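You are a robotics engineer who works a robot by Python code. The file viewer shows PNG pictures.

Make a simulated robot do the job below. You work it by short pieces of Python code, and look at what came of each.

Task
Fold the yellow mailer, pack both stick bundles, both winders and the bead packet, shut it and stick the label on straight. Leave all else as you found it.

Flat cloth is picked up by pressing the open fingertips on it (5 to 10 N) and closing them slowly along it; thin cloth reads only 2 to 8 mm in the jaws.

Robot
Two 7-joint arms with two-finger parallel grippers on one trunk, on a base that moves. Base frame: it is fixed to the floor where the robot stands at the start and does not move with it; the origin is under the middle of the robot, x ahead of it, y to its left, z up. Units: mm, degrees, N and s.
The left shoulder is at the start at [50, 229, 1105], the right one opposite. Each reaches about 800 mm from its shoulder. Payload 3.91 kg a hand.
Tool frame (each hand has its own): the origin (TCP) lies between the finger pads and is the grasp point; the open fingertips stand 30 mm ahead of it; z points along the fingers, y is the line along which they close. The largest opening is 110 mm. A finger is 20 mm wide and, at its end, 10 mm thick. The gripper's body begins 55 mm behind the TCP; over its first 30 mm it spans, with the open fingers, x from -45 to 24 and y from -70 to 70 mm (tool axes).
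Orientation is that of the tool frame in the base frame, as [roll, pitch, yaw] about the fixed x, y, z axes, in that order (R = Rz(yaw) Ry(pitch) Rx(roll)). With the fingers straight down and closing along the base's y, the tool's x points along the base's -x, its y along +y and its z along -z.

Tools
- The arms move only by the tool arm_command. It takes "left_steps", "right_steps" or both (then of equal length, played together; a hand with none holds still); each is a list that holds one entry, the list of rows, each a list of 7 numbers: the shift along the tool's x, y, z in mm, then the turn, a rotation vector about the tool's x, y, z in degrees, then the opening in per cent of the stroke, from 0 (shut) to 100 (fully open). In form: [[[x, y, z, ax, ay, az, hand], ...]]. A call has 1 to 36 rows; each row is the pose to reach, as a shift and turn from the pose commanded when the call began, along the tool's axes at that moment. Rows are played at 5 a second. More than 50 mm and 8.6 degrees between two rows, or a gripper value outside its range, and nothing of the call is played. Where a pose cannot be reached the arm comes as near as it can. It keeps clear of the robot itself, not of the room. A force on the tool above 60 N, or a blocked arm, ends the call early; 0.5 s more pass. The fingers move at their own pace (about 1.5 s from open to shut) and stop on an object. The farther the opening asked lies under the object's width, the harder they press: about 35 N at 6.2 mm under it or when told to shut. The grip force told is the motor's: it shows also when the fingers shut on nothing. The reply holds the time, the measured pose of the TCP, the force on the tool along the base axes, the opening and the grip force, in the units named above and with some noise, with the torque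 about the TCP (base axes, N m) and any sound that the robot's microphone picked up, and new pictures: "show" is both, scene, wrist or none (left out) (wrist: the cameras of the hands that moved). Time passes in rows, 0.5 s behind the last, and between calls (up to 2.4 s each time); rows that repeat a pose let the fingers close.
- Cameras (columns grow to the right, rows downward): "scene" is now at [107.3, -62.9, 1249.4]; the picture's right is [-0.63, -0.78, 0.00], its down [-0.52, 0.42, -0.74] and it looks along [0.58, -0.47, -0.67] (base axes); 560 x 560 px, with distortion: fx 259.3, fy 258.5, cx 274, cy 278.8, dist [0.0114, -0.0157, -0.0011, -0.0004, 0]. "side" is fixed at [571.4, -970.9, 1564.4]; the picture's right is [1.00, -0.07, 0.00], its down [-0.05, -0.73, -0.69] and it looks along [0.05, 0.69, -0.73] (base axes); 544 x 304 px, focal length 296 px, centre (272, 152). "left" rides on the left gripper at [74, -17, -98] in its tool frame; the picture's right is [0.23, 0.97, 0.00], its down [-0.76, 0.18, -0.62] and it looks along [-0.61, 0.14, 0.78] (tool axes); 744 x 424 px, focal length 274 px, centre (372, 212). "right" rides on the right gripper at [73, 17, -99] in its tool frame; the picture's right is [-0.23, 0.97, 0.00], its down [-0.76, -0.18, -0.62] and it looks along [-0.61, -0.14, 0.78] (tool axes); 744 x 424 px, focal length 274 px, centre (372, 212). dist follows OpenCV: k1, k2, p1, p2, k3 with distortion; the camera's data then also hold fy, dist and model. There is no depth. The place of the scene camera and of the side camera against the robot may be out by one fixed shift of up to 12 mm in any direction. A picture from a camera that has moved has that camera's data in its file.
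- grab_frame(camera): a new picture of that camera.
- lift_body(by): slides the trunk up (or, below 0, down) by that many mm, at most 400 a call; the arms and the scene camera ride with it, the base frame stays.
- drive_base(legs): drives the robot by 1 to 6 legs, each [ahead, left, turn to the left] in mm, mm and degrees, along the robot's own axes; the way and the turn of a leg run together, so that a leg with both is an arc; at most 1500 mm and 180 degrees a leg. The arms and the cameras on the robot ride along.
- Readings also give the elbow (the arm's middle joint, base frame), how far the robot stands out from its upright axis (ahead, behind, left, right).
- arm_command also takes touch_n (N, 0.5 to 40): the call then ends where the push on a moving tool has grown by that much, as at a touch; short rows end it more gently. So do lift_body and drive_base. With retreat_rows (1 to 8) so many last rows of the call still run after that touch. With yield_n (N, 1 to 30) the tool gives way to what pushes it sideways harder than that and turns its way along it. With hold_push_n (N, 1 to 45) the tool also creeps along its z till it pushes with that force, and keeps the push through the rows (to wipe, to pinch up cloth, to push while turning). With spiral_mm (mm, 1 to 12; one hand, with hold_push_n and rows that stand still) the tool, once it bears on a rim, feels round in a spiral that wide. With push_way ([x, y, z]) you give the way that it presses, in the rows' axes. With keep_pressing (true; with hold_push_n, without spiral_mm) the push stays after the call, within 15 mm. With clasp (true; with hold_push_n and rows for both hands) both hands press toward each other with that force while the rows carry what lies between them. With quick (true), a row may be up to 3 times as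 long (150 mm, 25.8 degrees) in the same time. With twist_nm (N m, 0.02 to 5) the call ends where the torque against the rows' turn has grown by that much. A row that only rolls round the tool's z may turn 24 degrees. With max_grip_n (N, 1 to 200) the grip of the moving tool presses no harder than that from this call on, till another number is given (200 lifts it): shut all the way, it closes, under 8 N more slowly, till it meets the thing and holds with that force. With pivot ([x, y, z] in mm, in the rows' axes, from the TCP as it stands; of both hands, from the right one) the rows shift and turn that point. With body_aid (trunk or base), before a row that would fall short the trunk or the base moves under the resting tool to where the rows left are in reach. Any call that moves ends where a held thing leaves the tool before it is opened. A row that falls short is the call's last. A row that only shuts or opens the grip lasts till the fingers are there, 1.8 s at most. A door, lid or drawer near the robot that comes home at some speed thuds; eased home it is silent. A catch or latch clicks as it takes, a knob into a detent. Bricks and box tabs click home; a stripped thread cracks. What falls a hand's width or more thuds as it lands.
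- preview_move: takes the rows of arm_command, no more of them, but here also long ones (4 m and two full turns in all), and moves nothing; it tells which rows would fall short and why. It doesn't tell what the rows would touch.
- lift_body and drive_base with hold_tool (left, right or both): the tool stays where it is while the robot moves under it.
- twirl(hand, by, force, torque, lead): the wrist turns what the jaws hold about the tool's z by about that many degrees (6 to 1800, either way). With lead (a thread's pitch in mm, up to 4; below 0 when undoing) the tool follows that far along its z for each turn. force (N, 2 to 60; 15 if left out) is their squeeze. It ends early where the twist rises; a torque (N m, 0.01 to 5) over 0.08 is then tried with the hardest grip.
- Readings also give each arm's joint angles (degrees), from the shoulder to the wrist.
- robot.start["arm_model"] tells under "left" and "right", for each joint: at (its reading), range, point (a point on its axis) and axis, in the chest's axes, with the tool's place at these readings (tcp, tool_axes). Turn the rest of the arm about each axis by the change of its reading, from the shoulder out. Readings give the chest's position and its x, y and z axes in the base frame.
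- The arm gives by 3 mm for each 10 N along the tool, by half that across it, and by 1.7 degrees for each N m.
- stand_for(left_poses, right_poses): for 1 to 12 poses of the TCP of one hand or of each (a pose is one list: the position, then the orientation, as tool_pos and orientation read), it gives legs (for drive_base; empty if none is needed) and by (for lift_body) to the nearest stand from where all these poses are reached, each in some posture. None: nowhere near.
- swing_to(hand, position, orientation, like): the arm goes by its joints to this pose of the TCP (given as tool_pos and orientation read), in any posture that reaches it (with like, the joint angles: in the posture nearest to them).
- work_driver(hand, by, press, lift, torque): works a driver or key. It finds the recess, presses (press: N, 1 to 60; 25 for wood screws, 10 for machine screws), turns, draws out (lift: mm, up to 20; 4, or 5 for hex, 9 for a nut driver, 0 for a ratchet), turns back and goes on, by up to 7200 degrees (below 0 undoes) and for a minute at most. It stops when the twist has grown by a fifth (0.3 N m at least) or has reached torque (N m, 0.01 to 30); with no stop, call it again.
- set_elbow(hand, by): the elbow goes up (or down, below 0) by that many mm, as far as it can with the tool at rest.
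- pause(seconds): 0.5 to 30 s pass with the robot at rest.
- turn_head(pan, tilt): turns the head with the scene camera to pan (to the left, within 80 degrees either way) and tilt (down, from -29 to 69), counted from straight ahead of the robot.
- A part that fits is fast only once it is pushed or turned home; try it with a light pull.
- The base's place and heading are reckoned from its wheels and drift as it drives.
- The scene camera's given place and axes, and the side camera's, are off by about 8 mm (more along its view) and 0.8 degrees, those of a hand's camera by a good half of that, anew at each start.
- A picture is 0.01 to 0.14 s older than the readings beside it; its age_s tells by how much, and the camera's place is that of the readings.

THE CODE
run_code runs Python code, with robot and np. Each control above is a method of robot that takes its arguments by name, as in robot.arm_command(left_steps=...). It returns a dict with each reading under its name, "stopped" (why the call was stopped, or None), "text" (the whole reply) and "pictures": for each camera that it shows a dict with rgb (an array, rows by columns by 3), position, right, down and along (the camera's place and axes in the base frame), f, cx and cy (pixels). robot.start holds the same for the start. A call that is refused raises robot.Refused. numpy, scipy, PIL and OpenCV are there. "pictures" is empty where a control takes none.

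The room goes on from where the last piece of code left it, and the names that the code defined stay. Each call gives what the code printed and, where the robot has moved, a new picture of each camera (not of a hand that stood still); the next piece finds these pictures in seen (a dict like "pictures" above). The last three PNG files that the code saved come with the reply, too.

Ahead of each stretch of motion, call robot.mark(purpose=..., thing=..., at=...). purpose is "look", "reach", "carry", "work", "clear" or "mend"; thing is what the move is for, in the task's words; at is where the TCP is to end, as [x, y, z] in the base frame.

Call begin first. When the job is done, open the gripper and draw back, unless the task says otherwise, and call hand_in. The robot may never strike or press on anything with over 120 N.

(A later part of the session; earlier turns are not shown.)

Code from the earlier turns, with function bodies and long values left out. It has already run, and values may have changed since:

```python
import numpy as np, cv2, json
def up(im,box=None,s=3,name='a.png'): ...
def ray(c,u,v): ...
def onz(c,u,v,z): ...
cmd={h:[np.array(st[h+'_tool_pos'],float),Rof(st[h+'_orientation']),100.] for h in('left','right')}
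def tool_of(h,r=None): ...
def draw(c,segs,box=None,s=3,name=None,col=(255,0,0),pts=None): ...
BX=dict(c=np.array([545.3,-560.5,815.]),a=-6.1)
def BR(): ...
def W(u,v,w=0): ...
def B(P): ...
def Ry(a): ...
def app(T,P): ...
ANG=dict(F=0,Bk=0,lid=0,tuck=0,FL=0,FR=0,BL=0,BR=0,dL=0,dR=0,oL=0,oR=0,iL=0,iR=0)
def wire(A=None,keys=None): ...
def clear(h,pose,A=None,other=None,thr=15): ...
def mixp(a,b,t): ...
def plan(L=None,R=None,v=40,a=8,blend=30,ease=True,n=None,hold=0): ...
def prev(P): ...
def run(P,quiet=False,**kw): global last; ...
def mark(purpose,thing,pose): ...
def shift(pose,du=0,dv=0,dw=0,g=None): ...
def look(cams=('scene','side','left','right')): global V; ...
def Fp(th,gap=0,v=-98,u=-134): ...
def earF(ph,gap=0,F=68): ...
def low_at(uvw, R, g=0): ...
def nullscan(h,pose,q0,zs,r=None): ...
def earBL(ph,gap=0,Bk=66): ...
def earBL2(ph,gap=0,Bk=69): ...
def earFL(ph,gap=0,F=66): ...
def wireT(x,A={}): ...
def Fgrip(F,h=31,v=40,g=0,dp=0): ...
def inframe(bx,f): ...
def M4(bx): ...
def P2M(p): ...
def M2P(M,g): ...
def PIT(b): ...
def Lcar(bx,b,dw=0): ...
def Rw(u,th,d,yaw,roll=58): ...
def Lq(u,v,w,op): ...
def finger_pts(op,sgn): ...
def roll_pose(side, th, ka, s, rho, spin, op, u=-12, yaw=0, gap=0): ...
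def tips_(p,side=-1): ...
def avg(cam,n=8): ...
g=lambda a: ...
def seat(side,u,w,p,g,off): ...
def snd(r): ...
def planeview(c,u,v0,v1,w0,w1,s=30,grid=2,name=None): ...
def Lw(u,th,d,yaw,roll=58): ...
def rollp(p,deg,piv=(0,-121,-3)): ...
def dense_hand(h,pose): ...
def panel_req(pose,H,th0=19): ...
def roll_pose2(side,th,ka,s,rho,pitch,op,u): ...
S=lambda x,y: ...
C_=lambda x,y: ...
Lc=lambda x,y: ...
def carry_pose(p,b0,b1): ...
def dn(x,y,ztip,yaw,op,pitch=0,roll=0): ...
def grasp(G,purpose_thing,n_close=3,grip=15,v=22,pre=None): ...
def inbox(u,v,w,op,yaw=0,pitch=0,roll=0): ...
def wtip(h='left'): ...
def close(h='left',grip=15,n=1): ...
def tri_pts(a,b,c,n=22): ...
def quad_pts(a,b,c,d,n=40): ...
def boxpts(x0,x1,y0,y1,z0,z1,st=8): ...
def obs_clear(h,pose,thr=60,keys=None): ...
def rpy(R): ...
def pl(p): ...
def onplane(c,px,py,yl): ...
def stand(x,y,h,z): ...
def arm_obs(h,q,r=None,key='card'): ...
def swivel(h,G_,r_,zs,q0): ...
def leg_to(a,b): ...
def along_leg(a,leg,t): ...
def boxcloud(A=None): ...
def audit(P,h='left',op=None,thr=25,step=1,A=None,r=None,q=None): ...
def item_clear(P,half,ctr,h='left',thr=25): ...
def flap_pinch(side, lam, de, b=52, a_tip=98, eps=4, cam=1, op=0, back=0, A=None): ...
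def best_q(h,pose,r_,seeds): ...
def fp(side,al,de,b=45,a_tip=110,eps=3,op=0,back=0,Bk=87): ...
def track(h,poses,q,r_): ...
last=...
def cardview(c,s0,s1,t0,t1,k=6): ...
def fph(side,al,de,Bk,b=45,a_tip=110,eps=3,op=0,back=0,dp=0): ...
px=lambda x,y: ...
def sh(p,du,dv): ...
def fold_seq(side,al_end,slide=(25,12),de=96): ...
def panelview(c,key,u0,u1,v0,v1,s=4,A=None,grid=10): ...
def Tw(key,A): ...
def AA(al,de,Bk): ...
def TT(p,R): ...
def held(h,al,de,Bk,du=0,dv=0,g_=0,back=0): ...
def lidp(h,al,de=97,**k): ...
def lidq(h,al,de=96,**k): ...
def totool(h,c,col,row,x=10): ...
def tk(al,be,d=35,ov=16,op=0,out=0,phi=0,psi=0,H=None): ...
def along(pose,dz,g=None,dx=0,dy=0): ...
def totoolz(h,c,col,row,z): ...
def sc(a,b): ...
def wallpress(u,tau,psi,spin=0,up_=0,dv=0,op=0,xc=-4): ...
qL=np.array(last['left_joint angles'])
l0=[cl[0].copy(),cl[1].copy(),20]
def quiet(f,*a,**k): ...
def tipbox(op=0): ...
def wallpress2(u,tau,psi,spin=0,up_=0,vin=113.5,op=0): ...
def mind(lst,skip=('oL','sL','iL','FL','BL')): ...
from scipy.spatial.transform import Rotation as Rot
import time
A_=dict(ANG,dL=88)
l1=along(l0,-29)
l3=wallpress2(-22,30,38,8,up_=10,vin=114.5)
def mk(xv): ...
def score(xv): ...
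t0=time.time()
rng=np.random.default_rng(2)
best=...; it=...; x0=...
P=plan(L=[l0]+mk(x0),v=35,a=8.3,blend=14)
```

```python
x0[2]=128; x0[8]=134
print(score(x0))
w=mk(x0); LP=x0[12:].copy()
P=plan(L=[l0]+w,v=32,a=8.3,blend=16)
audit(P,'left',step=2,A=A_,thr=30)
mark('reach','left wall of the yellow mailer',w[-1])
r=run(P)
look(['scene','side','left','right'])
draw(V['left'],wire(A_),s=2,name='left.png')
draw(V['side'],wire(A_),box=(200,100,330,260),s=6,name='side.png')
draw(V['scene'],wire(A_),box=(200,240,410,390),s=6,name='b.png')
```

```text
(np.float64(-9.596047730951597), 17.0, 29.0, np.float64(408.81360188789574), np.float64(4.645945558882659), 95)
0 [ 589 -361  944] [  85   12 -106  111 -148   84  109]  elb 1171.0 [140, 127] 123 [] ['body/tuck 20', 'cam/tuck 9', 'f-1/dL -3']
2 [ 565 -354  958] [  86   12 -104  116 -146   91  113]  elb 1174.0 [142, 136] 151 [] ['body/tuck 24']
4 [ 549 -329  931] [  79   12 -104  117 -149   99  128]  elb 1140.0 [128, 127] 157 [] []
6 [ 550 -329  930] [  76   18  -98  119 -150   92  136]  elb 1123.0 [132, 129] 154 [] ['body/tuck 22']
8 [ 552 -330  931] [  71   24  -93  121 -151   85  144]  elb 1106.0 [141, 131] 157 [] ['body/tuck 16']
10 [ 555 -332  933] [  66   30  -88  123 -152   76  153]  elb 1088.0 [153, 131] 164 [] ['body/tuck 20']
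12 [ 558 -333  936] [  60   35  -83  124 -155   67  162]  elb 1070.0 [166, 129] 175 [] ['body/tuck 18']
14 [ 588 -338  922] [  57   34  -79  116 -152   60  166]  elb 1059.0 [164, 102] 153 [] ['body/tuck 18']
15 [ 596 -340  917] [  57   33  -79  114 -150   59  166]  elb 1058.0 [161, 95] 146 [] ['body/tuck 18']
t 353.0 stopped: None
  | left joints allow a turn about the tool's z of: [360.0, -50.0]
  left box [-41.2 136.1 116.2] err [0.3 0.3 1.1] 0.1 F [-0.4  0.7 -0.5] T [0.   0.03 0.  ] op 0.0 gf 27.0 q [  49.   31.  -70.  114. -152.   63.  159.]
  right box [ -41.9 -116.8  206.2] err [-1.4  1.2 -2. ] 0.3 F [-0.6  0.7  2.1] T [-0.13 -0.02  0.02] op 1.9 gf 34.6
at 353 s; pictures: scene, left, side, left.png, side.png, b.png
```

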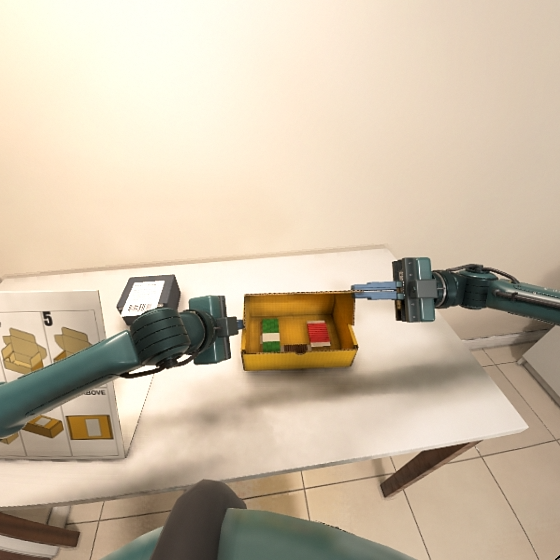

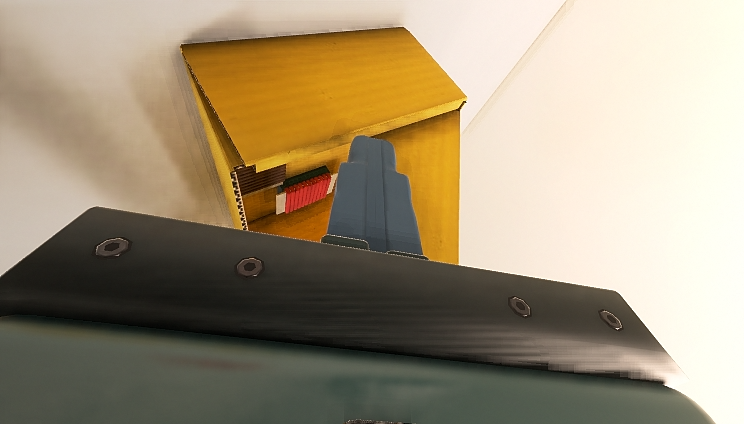

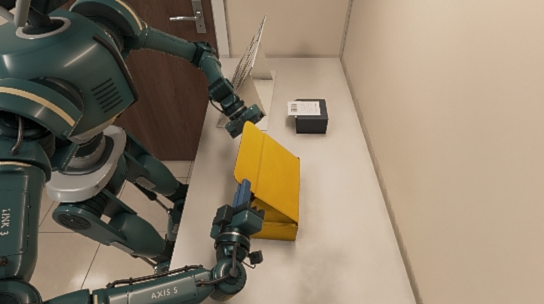

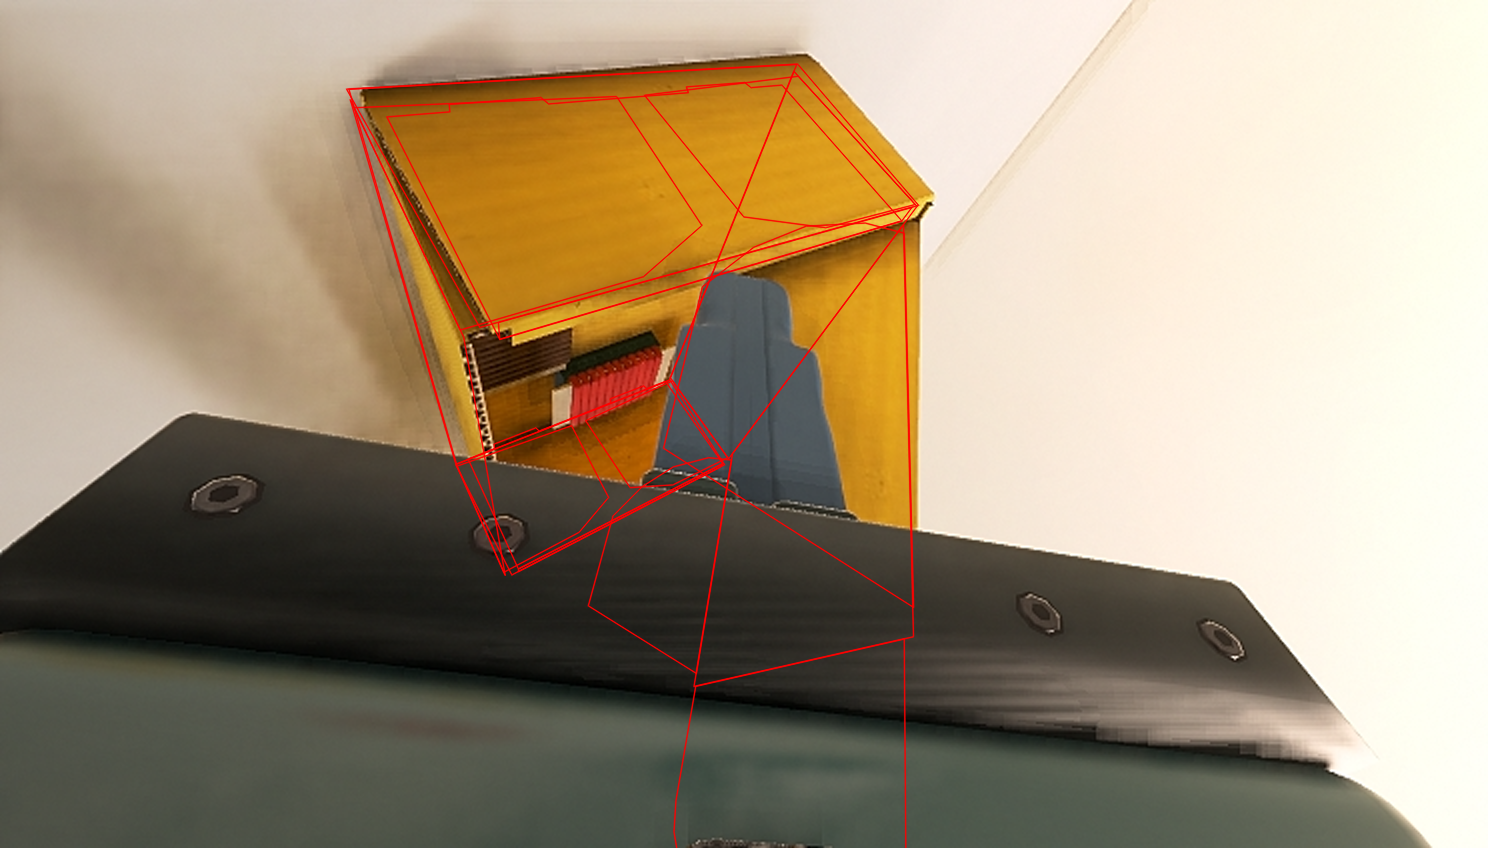

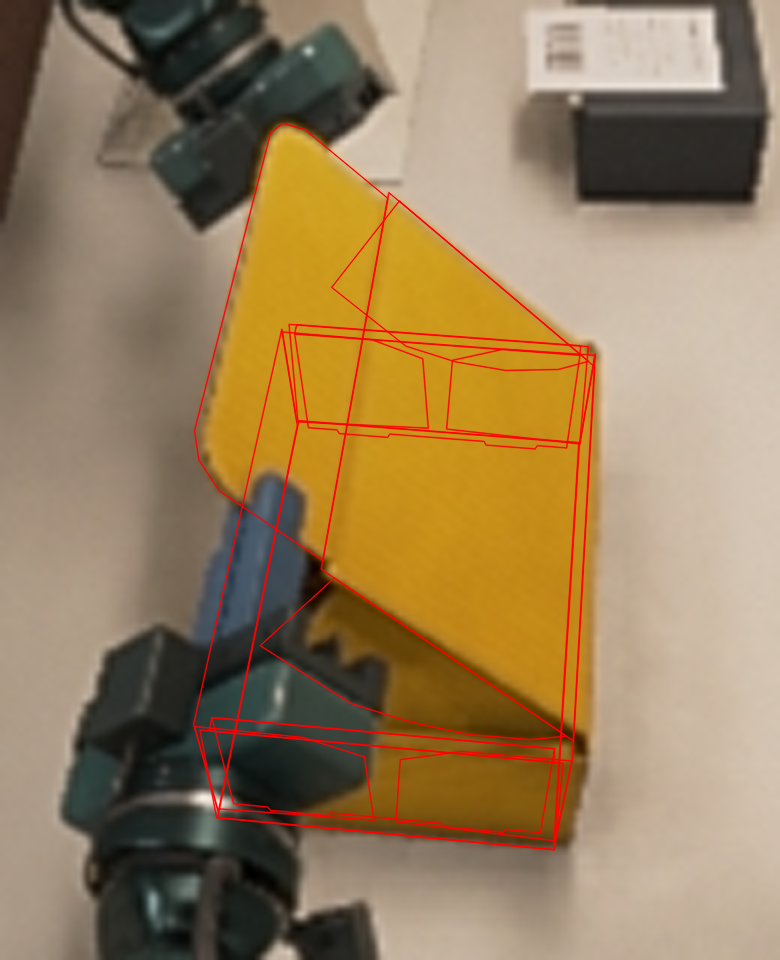

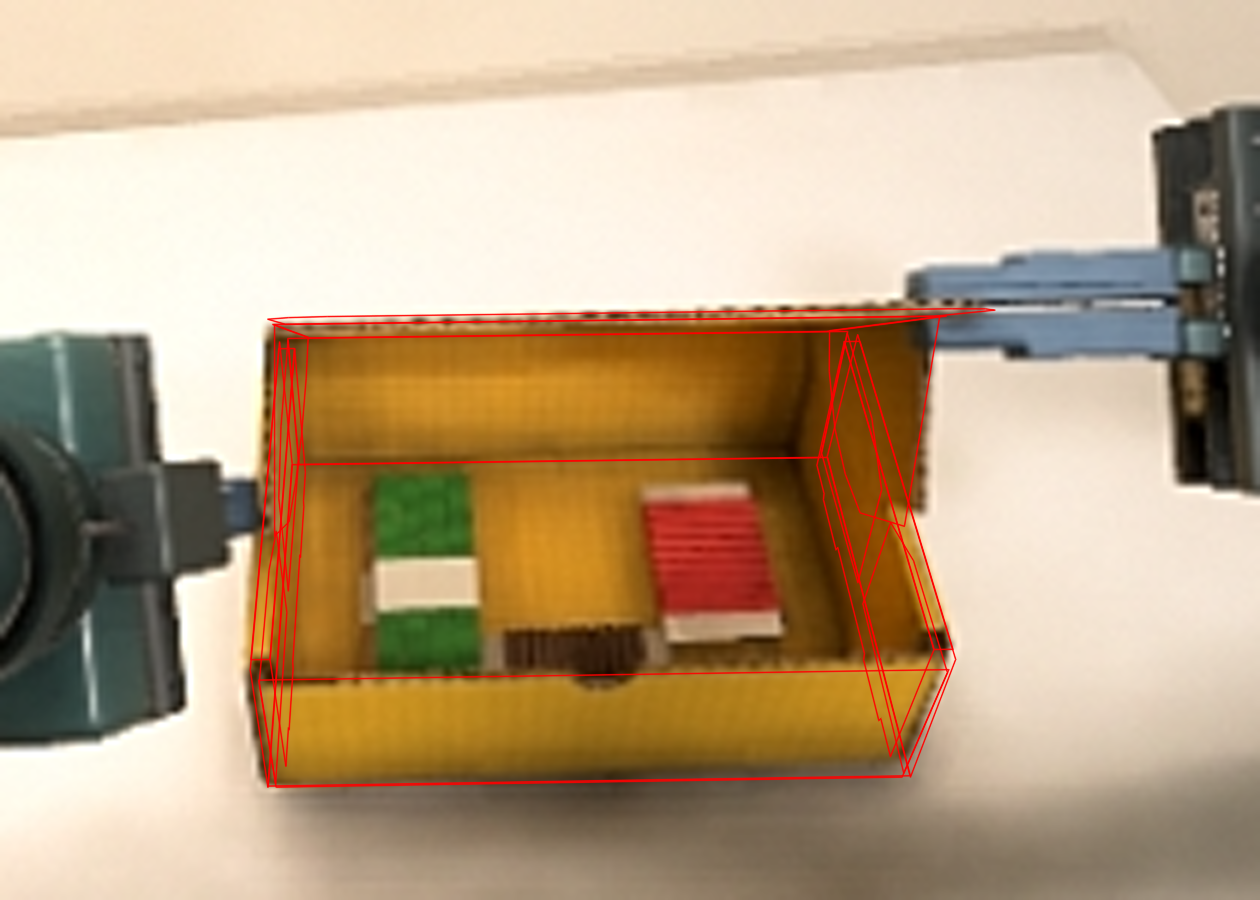

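```python
l=V['left']
up(l['rgb'],box=(160,10,480,240),s=5,name='a.png')
for nm,pt,w_ in [('bf',(362,89),-2.2),('br',(807,54),-2.2)]:
    print(nm,B(onz(l,pt[0]/2,pt[1]/2,822.7+w_+1)))
def onv(c,col,row,v):
    o=B(np.array(c['position'])); d=ray(c,col,row)
    if isinstance(d,tuple): d=d[1]
    d=BR().T@d; return o+d*(v-o[1])/d[1]
def onu(c,col,row,u):
    o=B(np.array(c['position'])); d=ray(c,col,row)
    if isinstance(d,tuple): d=d[1]
    d=BR().T@d; return o+d*(u-o[0])/d[0]
for nm,pt in [('bf',(362,89)),('br',(807,54)),('tr',(933,195)),('tf',(490,324)),('top mid',(600,289))]:
    print(nm,[np.round(onv(l,pt[0]/2,pt[1]/2,v),1).tolist() for v in (117,119.5,122)])
print(B(np.array(l['position'])))
```

```text
bf [-72.97 116.72  -1.2 ]
br [ 81.67 120.6   -1.2 ]
bf [[-73.0, 117.0, -0.8], [-73.7, 119.5, 2.7], [-74.3, 122.0, 6.3]]
br [[87.9, 117.0, -6.5], [83.6, 119.5, -2.8], [79.2, 122.0, 0.9]]
tr [[89.8, 117.0, 73.8], [85.4, 119.5, 75.6], [81.0, 122.0, 77.4]]
tf [[-74.1, 117.0, 76.1], [-74.7, 119.5, 77.8], [-75.3, 122.0, 79.6]]
top mid [[-47.0, 117.0, 74.9], [-48.2, 119.5, 76.7], [-49.5, 122.0, 78.5]]
[-100.07  224.75  151.46]
at 353 s; pictures: a.png
```

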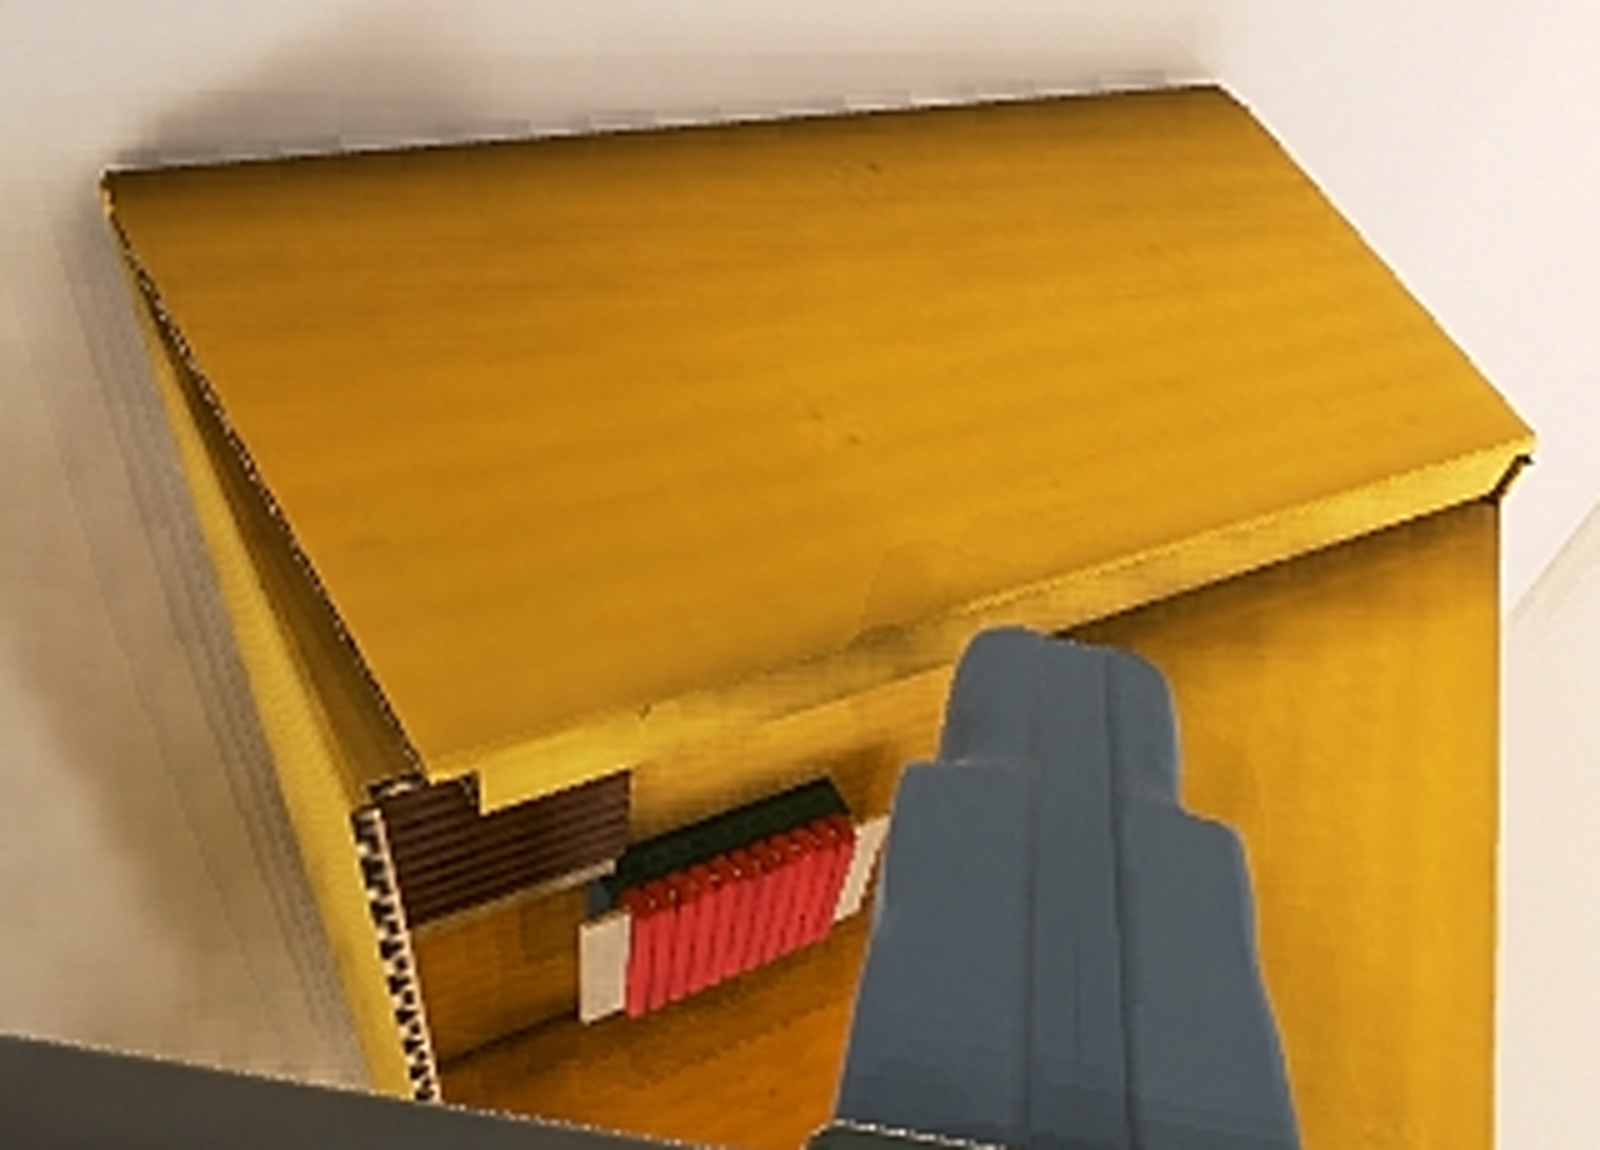

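```python
tg=wallpress2(*LP,up_=-10,vin=112.0)
md=wallpress2(*LP,up_=4,vin=112.0)
mark('work','hold the yellow mailer down',wallpress2(*LP,up_=-2,vin=112.0))
r=run(plan(L=[md,tg],v=3,a=4,blend=2,ease=False),touch_n=7)
print(B(tool_of('left')[0])-B(wallpress2(*LP,up_=0,vin=112.0)[0]))
look(['scene','side','left','right'])
up(V['left']['rgb'],box=(160,10,480,240),s=5,name='a.png')
up(V['scene']['rgb'],box=(200,240,410,390),s=6,name='b.png')
```

```text
t 355.2 stopped: stopped in row 7 (left hand): the force on the tool changed by as much as was asked; the commanded pose now lies on the row's line, as far along as the tool got
  | left joints allow a turn about the tool's z of: [360.0, -50.0]
  | stopped in row 7 (left hand): the force on the tool changed by as much as was asked; the commanded pose now lies on the row's line, as far along as the tool got
  left box [-42.9 134.  102.1] err [0. 0. 0.] 0.0 F [ 0.2 -0.2  3.1] T [-0.03 -0.07  0.05] op 0.0 gf 27.6 q [  44.   30.  -67.  113. -154.   62.  156.]
  right box [ -41.9 -116.8  206.2] err [-1.4  1.2 -2. ] 0.3 F [-0.4  0.   2.7] T [-0.09 -0.06  0.05] op 1.9 gf 35.4 
[-0.95  0.7  -4.02]
at 355 s; pictures: scene, left, side, a.png, b.png
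```

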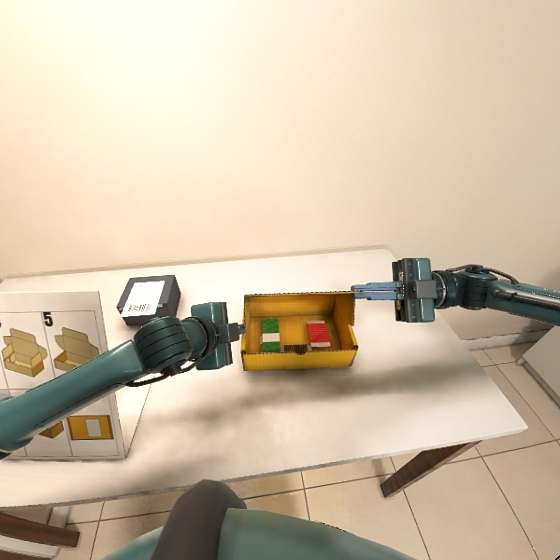

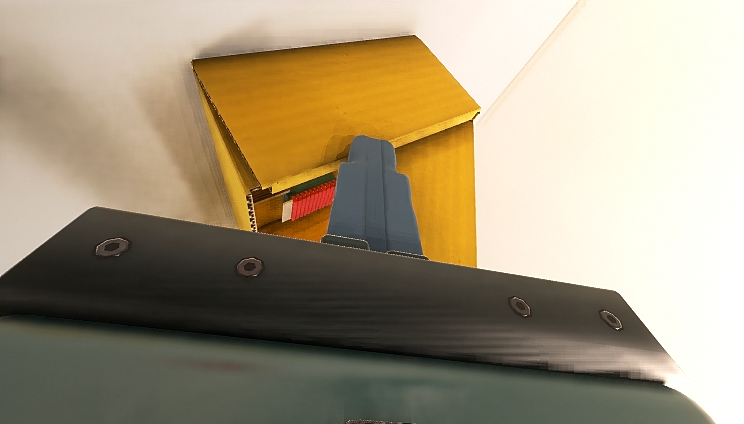

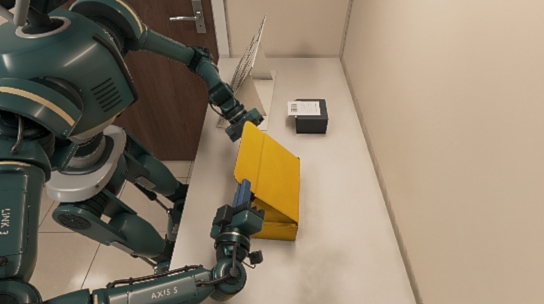

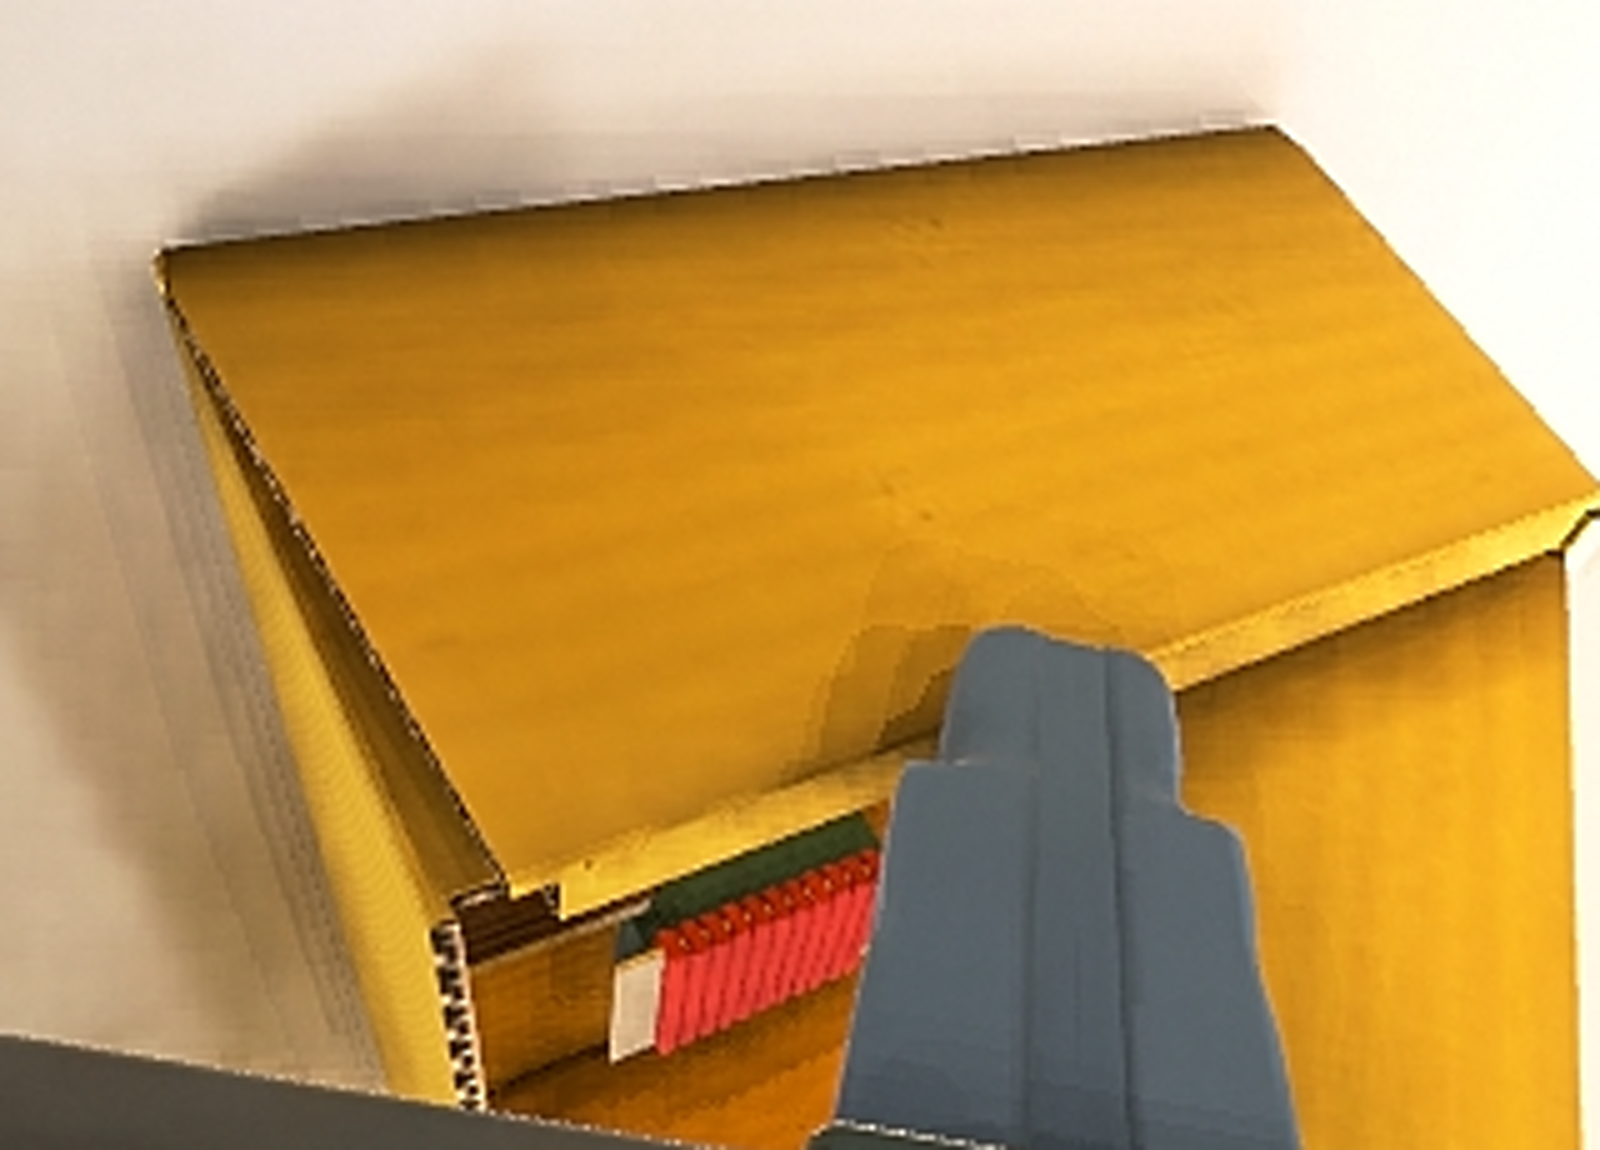

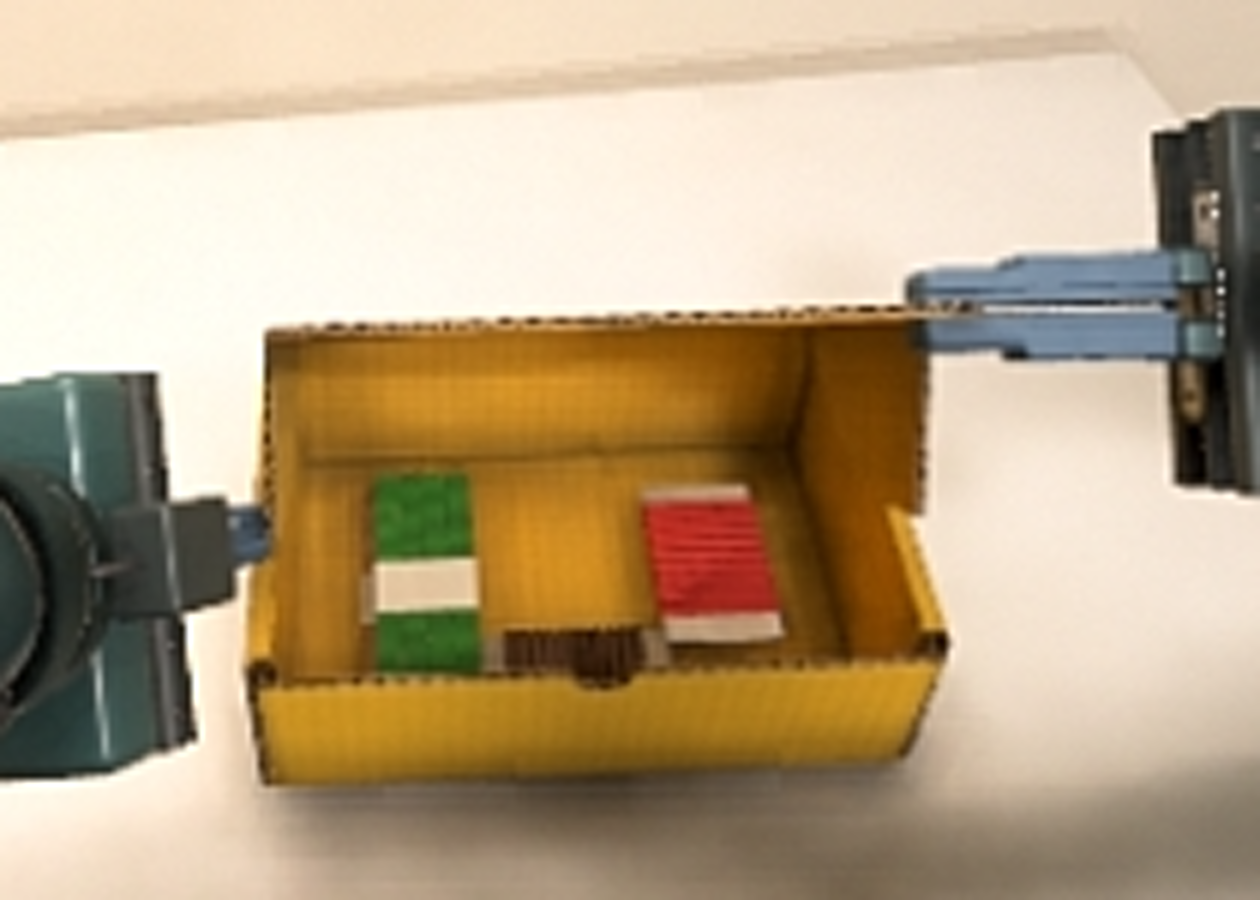

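```python
BX['c']=W(4.3,-0.8,0); BX['a']=BX['a']+1.4
pR,RR=tool_of('right')[:2]
Cw=pR+RR@np.array([33.8,-0.2,8]); Cb=B(Cw); print('crease',Cb)
xb=BR().T@RR[:,0]; g0=np.degrees(np.arctan2(-xb[2],xb[0])); print('tuck dir',g0,'z axis',BR().T@RR[:,2])
al_0=np.degrees(np.arcsin((Cb[2]-75.1)/149.5)); uh=Cb[0]+149.5*np.cos(np.radians(al_0)); print('alpha',al_0,'uh',uh)
l=V['left']; print('front wall top',onv(l,249.4,195,114), 'hinge',onv(l,160+1565/5,10+548/5,109))
RG=[pR.copy(),RR.copy(),Cb.copy(),g0,uh]
def tuckp(al,be,g=0,du=0):
    p_,R_,C_,g_,uh_=RG
    a=np.radians(al); C=np.array([uh_+du-149.5*np.cos(a),C_[1],75.1+149.5*np.sin(a)])
    d=(al-be)-g_
    M=BR()@Ry(d)@BR().T
    return [W(*C)+M@(p_-W(*C_)),M@R_,g]
t=tuckp(33,100); print(B(t[0]),BR().T@t[1][:,0])
for a,b in [(45,20),(43,45),(39,75),(33,100),(28,102),(20,102)]:
    A=dict(ANG,lid=180-87-a,tuck=b,dL=90,dR=90)
    print(a,b,clear('right',tuckp(a,b),A=A,thr=10),clear('left',cmd['left'],A=A,thr=20),np.round(B(app(Tw('tuck',A),np.array([[370.6,0,0]]))[0]),1) if True else '')
```

```text
crease [ -25.71 -107.04  181.68]
tuck dir 46.80163450658713 z axis [ 0.01  1.   -0.  ]
alpha 45.47141605384638 uh 79.13279739391888
front wall top [-81.94 114.    72.71] hinge [ 82.56 109.    73.83]
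[ -59.26 -114.8   125.27] [ 0.39 -0.01  0.92]
45 20 ['f-1/tuck -1', 'f+1/tuck 0'] ['body/tuck 18', 'f-1/oL 1', 'f-1/sL 1', 'f-1/iL 3'] [-88.4   0.  210. ]
43 45 ['f-1/tuck 0', 'f+1/tuck -0'] ['body/tuck 16', 'f-1/oL 1', 'f-1/sL 1', 'f-1/iL 3'] [-98.5  -0.  174.4]
39 75 ['f-1/tuck 1', 'f+1/tuck -1'] ['f-1/oL 1', 'f-1/sL 1', 'f-1/iL 3'] [-92.1   0.  128.1]
33 100 ['f-1/tuck 1', 'f+1/tuck -1', 'f+1/dR 1', 'g+1/dR 4'] ['f-1/oL 1', 'f-1/sL 1', 'f-1/iL 3'] [-72.2   0.   92.3]
28 102 ['f-1/tuck 1', 'f+1/tuck -1', 'f+1/dR 1', 'g+1/dR 4'] ['f-1/oL 1', 'f-1/sL 1', 'f-1/iL 3'] [-70.8  -0.   78.2]
20 102 ['f-1/tuck 1', 'f+1/tuck -1', 'f+1/dR 1', 'g+1/dR 4', 'g+1/oR 4', 'f+1/sR 5', 'g+1/sR 4', 'f+1/iR 5', 'g+1/iR 4'] ['f-1/oL 1', 'f-1/sL 1', 'f-1/iL 3'] [-69.7   0.   57.1]
at 355 s; pictures: none, as the robot has not moved
```

```python
bs=np.linspace(0,99,12)[1:]
als=np.interp(bs,[0,20,45,75,99],[45.5,45,43,39,33])
Rs=[tuckp(a,b) for a,b in zip(als,bs)]
Ld=shift(cmd['left'],dw=-2.5)
P=plan(L=[Ld]*len(Rs),R=Rs,v=20,a=6.5,blend=5)
print(len(P['right']),prev(P))
mark('work','fold the tuck flap of the yellow mailer',Rs[-1])
r=run(P); snd(r)
look(['scene','side','left','right'])
A_=dict(ANG,lid=180-87-33,tuck=99,dL=90,dR=90)
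draw(V['left'],wire(A_),s=2,name='left.png')
draw(V['right'],wire(A_),s=2,name='right.png')
draw(V['side'],wire(A_),box=(200,100,330,260),s=6,name='side.png')
```

```text
20 rows: every row is in reach
20 every row is in reach
t 359.4 stopped: None
  | left joints allow a turn about the tool's z of: [360.0, -50.0]
  | right joints allow a turn about the tool's z of: [290.0, -110.0]
  left box [-44.8 137.2 101.8] err [-0.9  1.3  2.2] 0.3 F [1.  0.9 5.6] T [-0.08 -0.07  0.03] op 0.0 gf 27.5 q [  44.   30.  -67.  114. -155.   62.  156.]
  right box [ -59.8 -114.5  123.8] err [-0.   0.3 -1.7] 0.5 F [-0.6 -1.2  0.7] T [0.02 0.2  0.02] op 1.9 gf 34.9 q [ 39.  66. -70.  85.  -4.  66. -97.]
SOUND: []
at 359 s; pictures: scene, right, side, left.png, right.png, side.png
```

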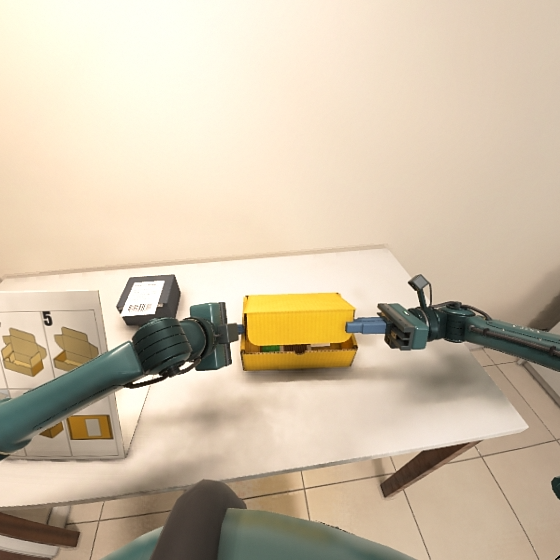

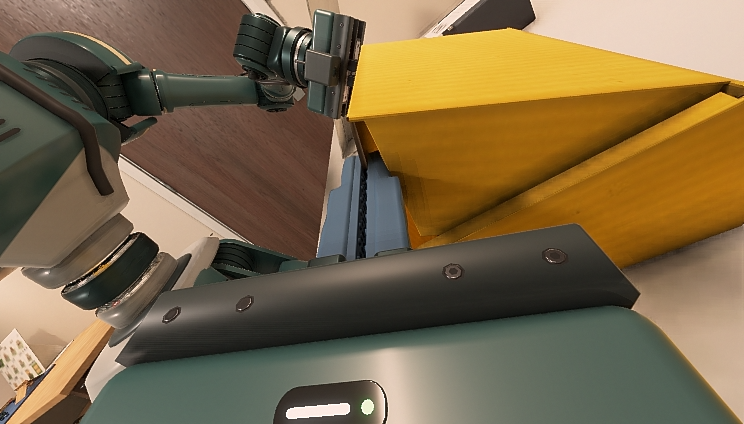

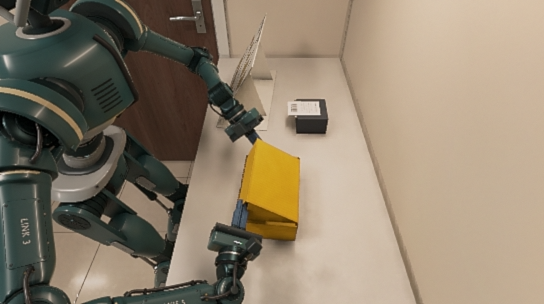

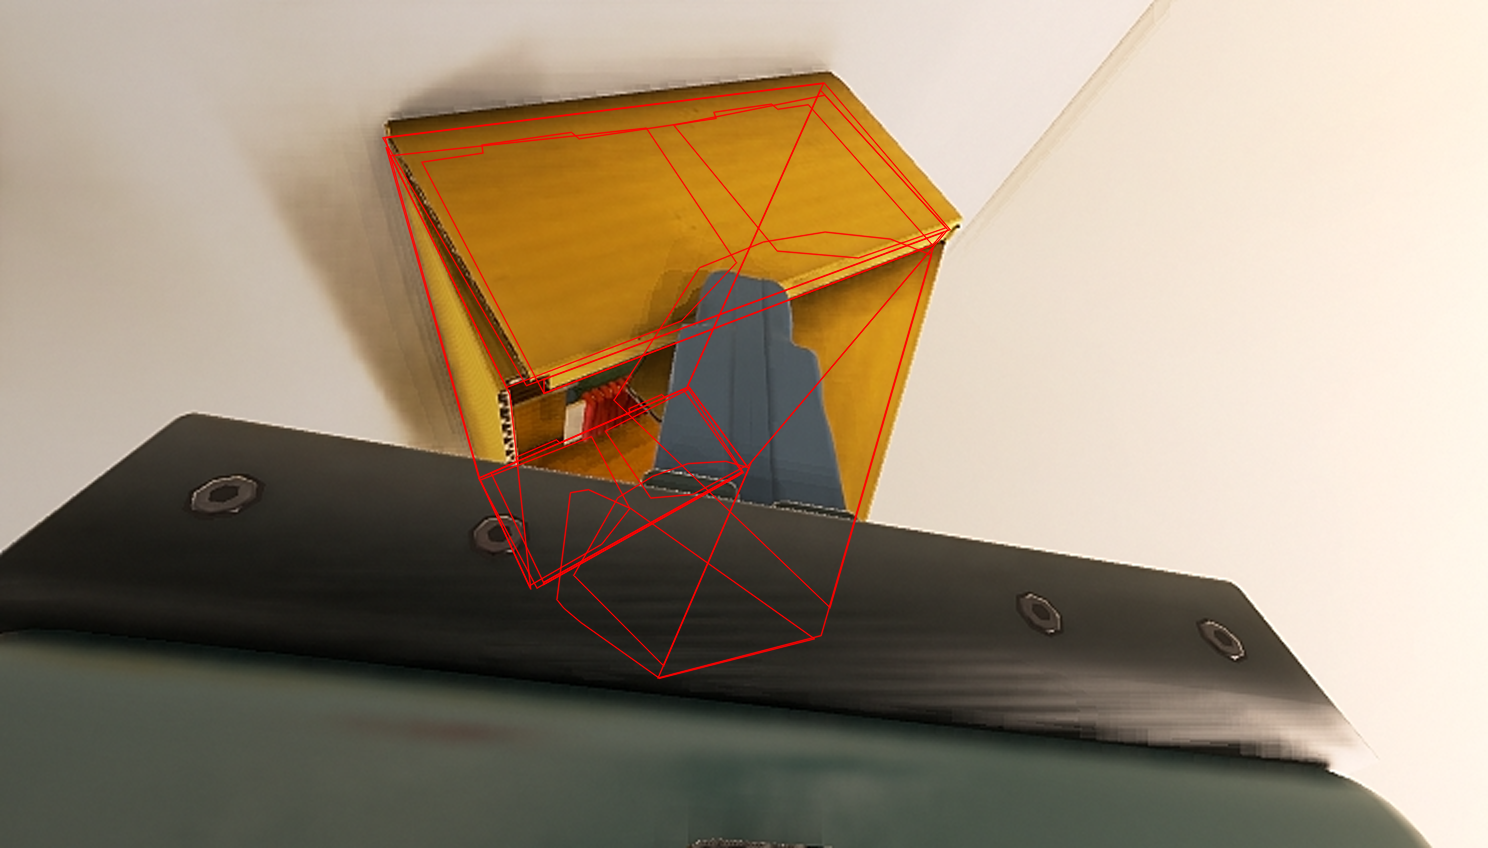

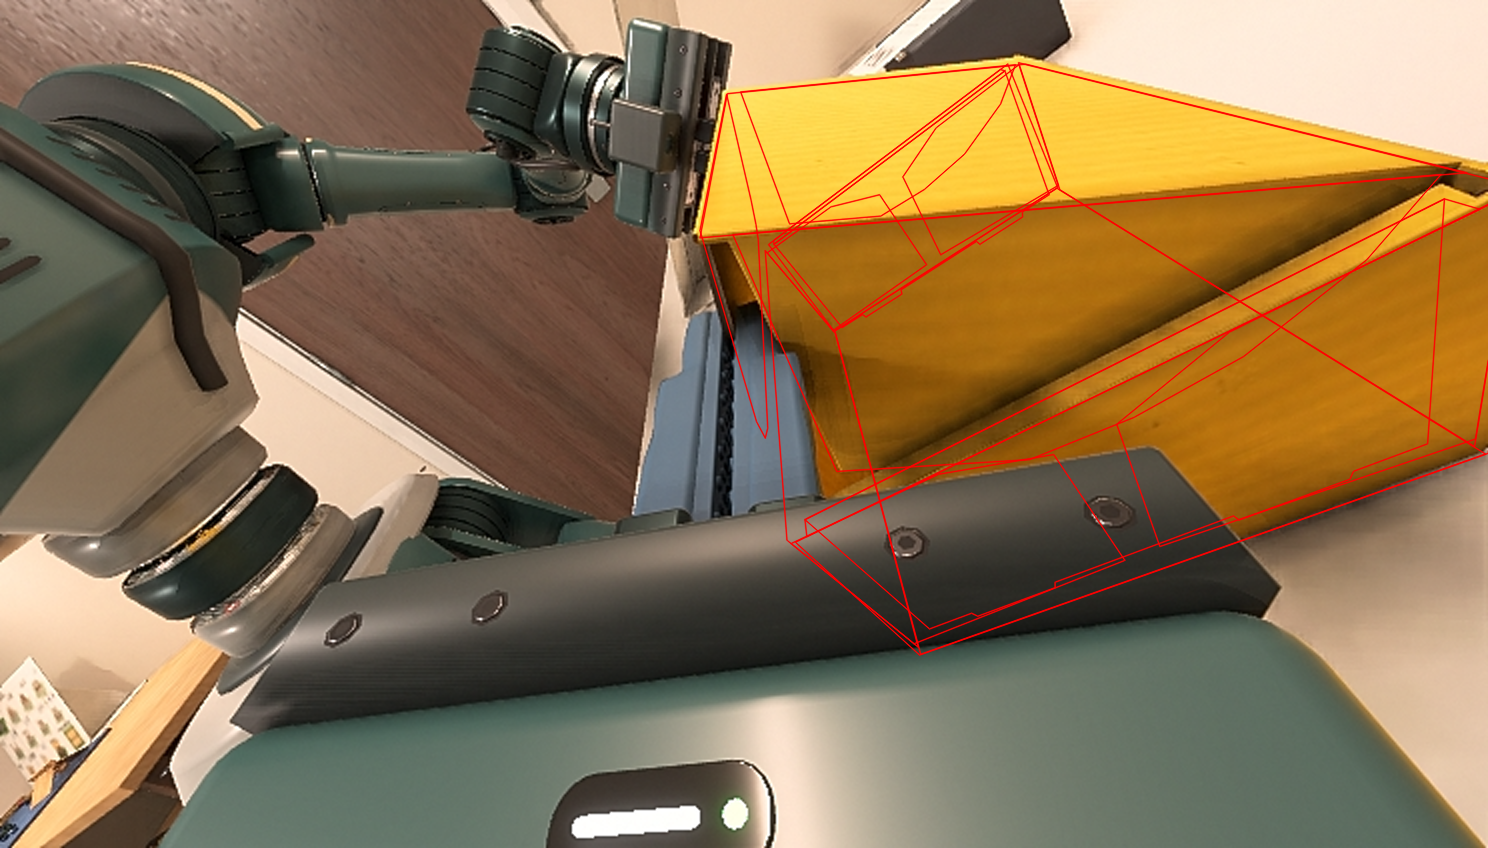

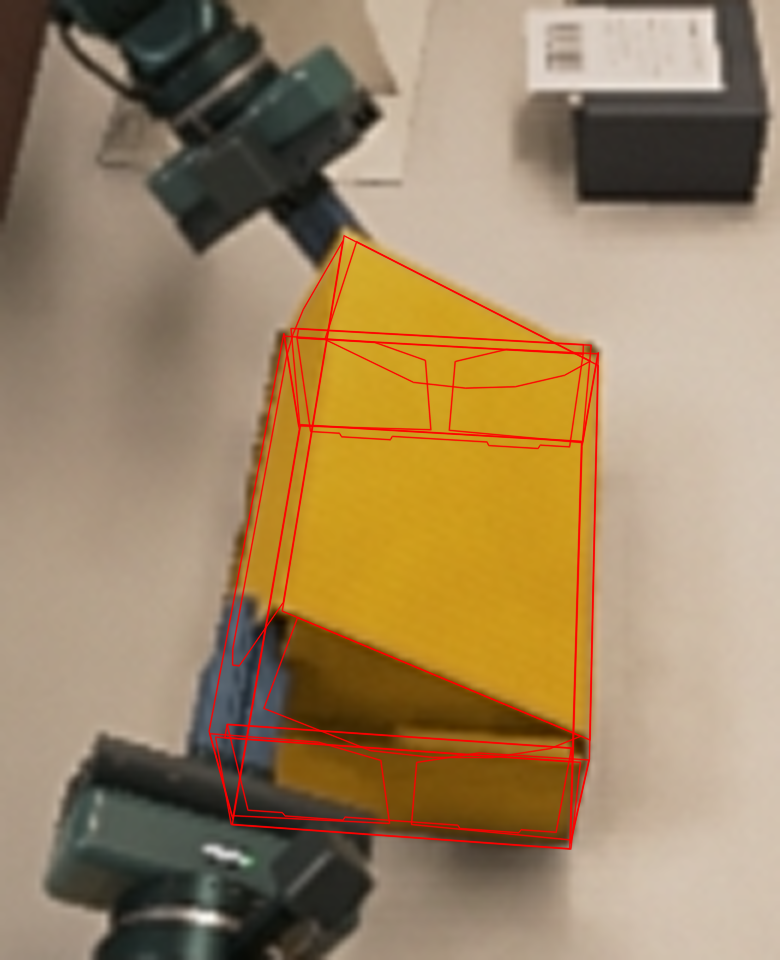

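```python
a=avg('side',8); a=a['rgb'] if isinstance(a,dict) else a
up(np.uint8(np.clip(a,0,255)),box=(225,130,305,245),s=9,name='a.png')
draw(V['scene'],wire(A_,keys=['tuck','F']),box=(225,275,385,385),s=8,name='b.png')
up(V['right']['rgb'],box=(300,90,480,270),s=5,name='c.png')
```

```text
at 359 s; pictures: a.png, b.png, c.png
```

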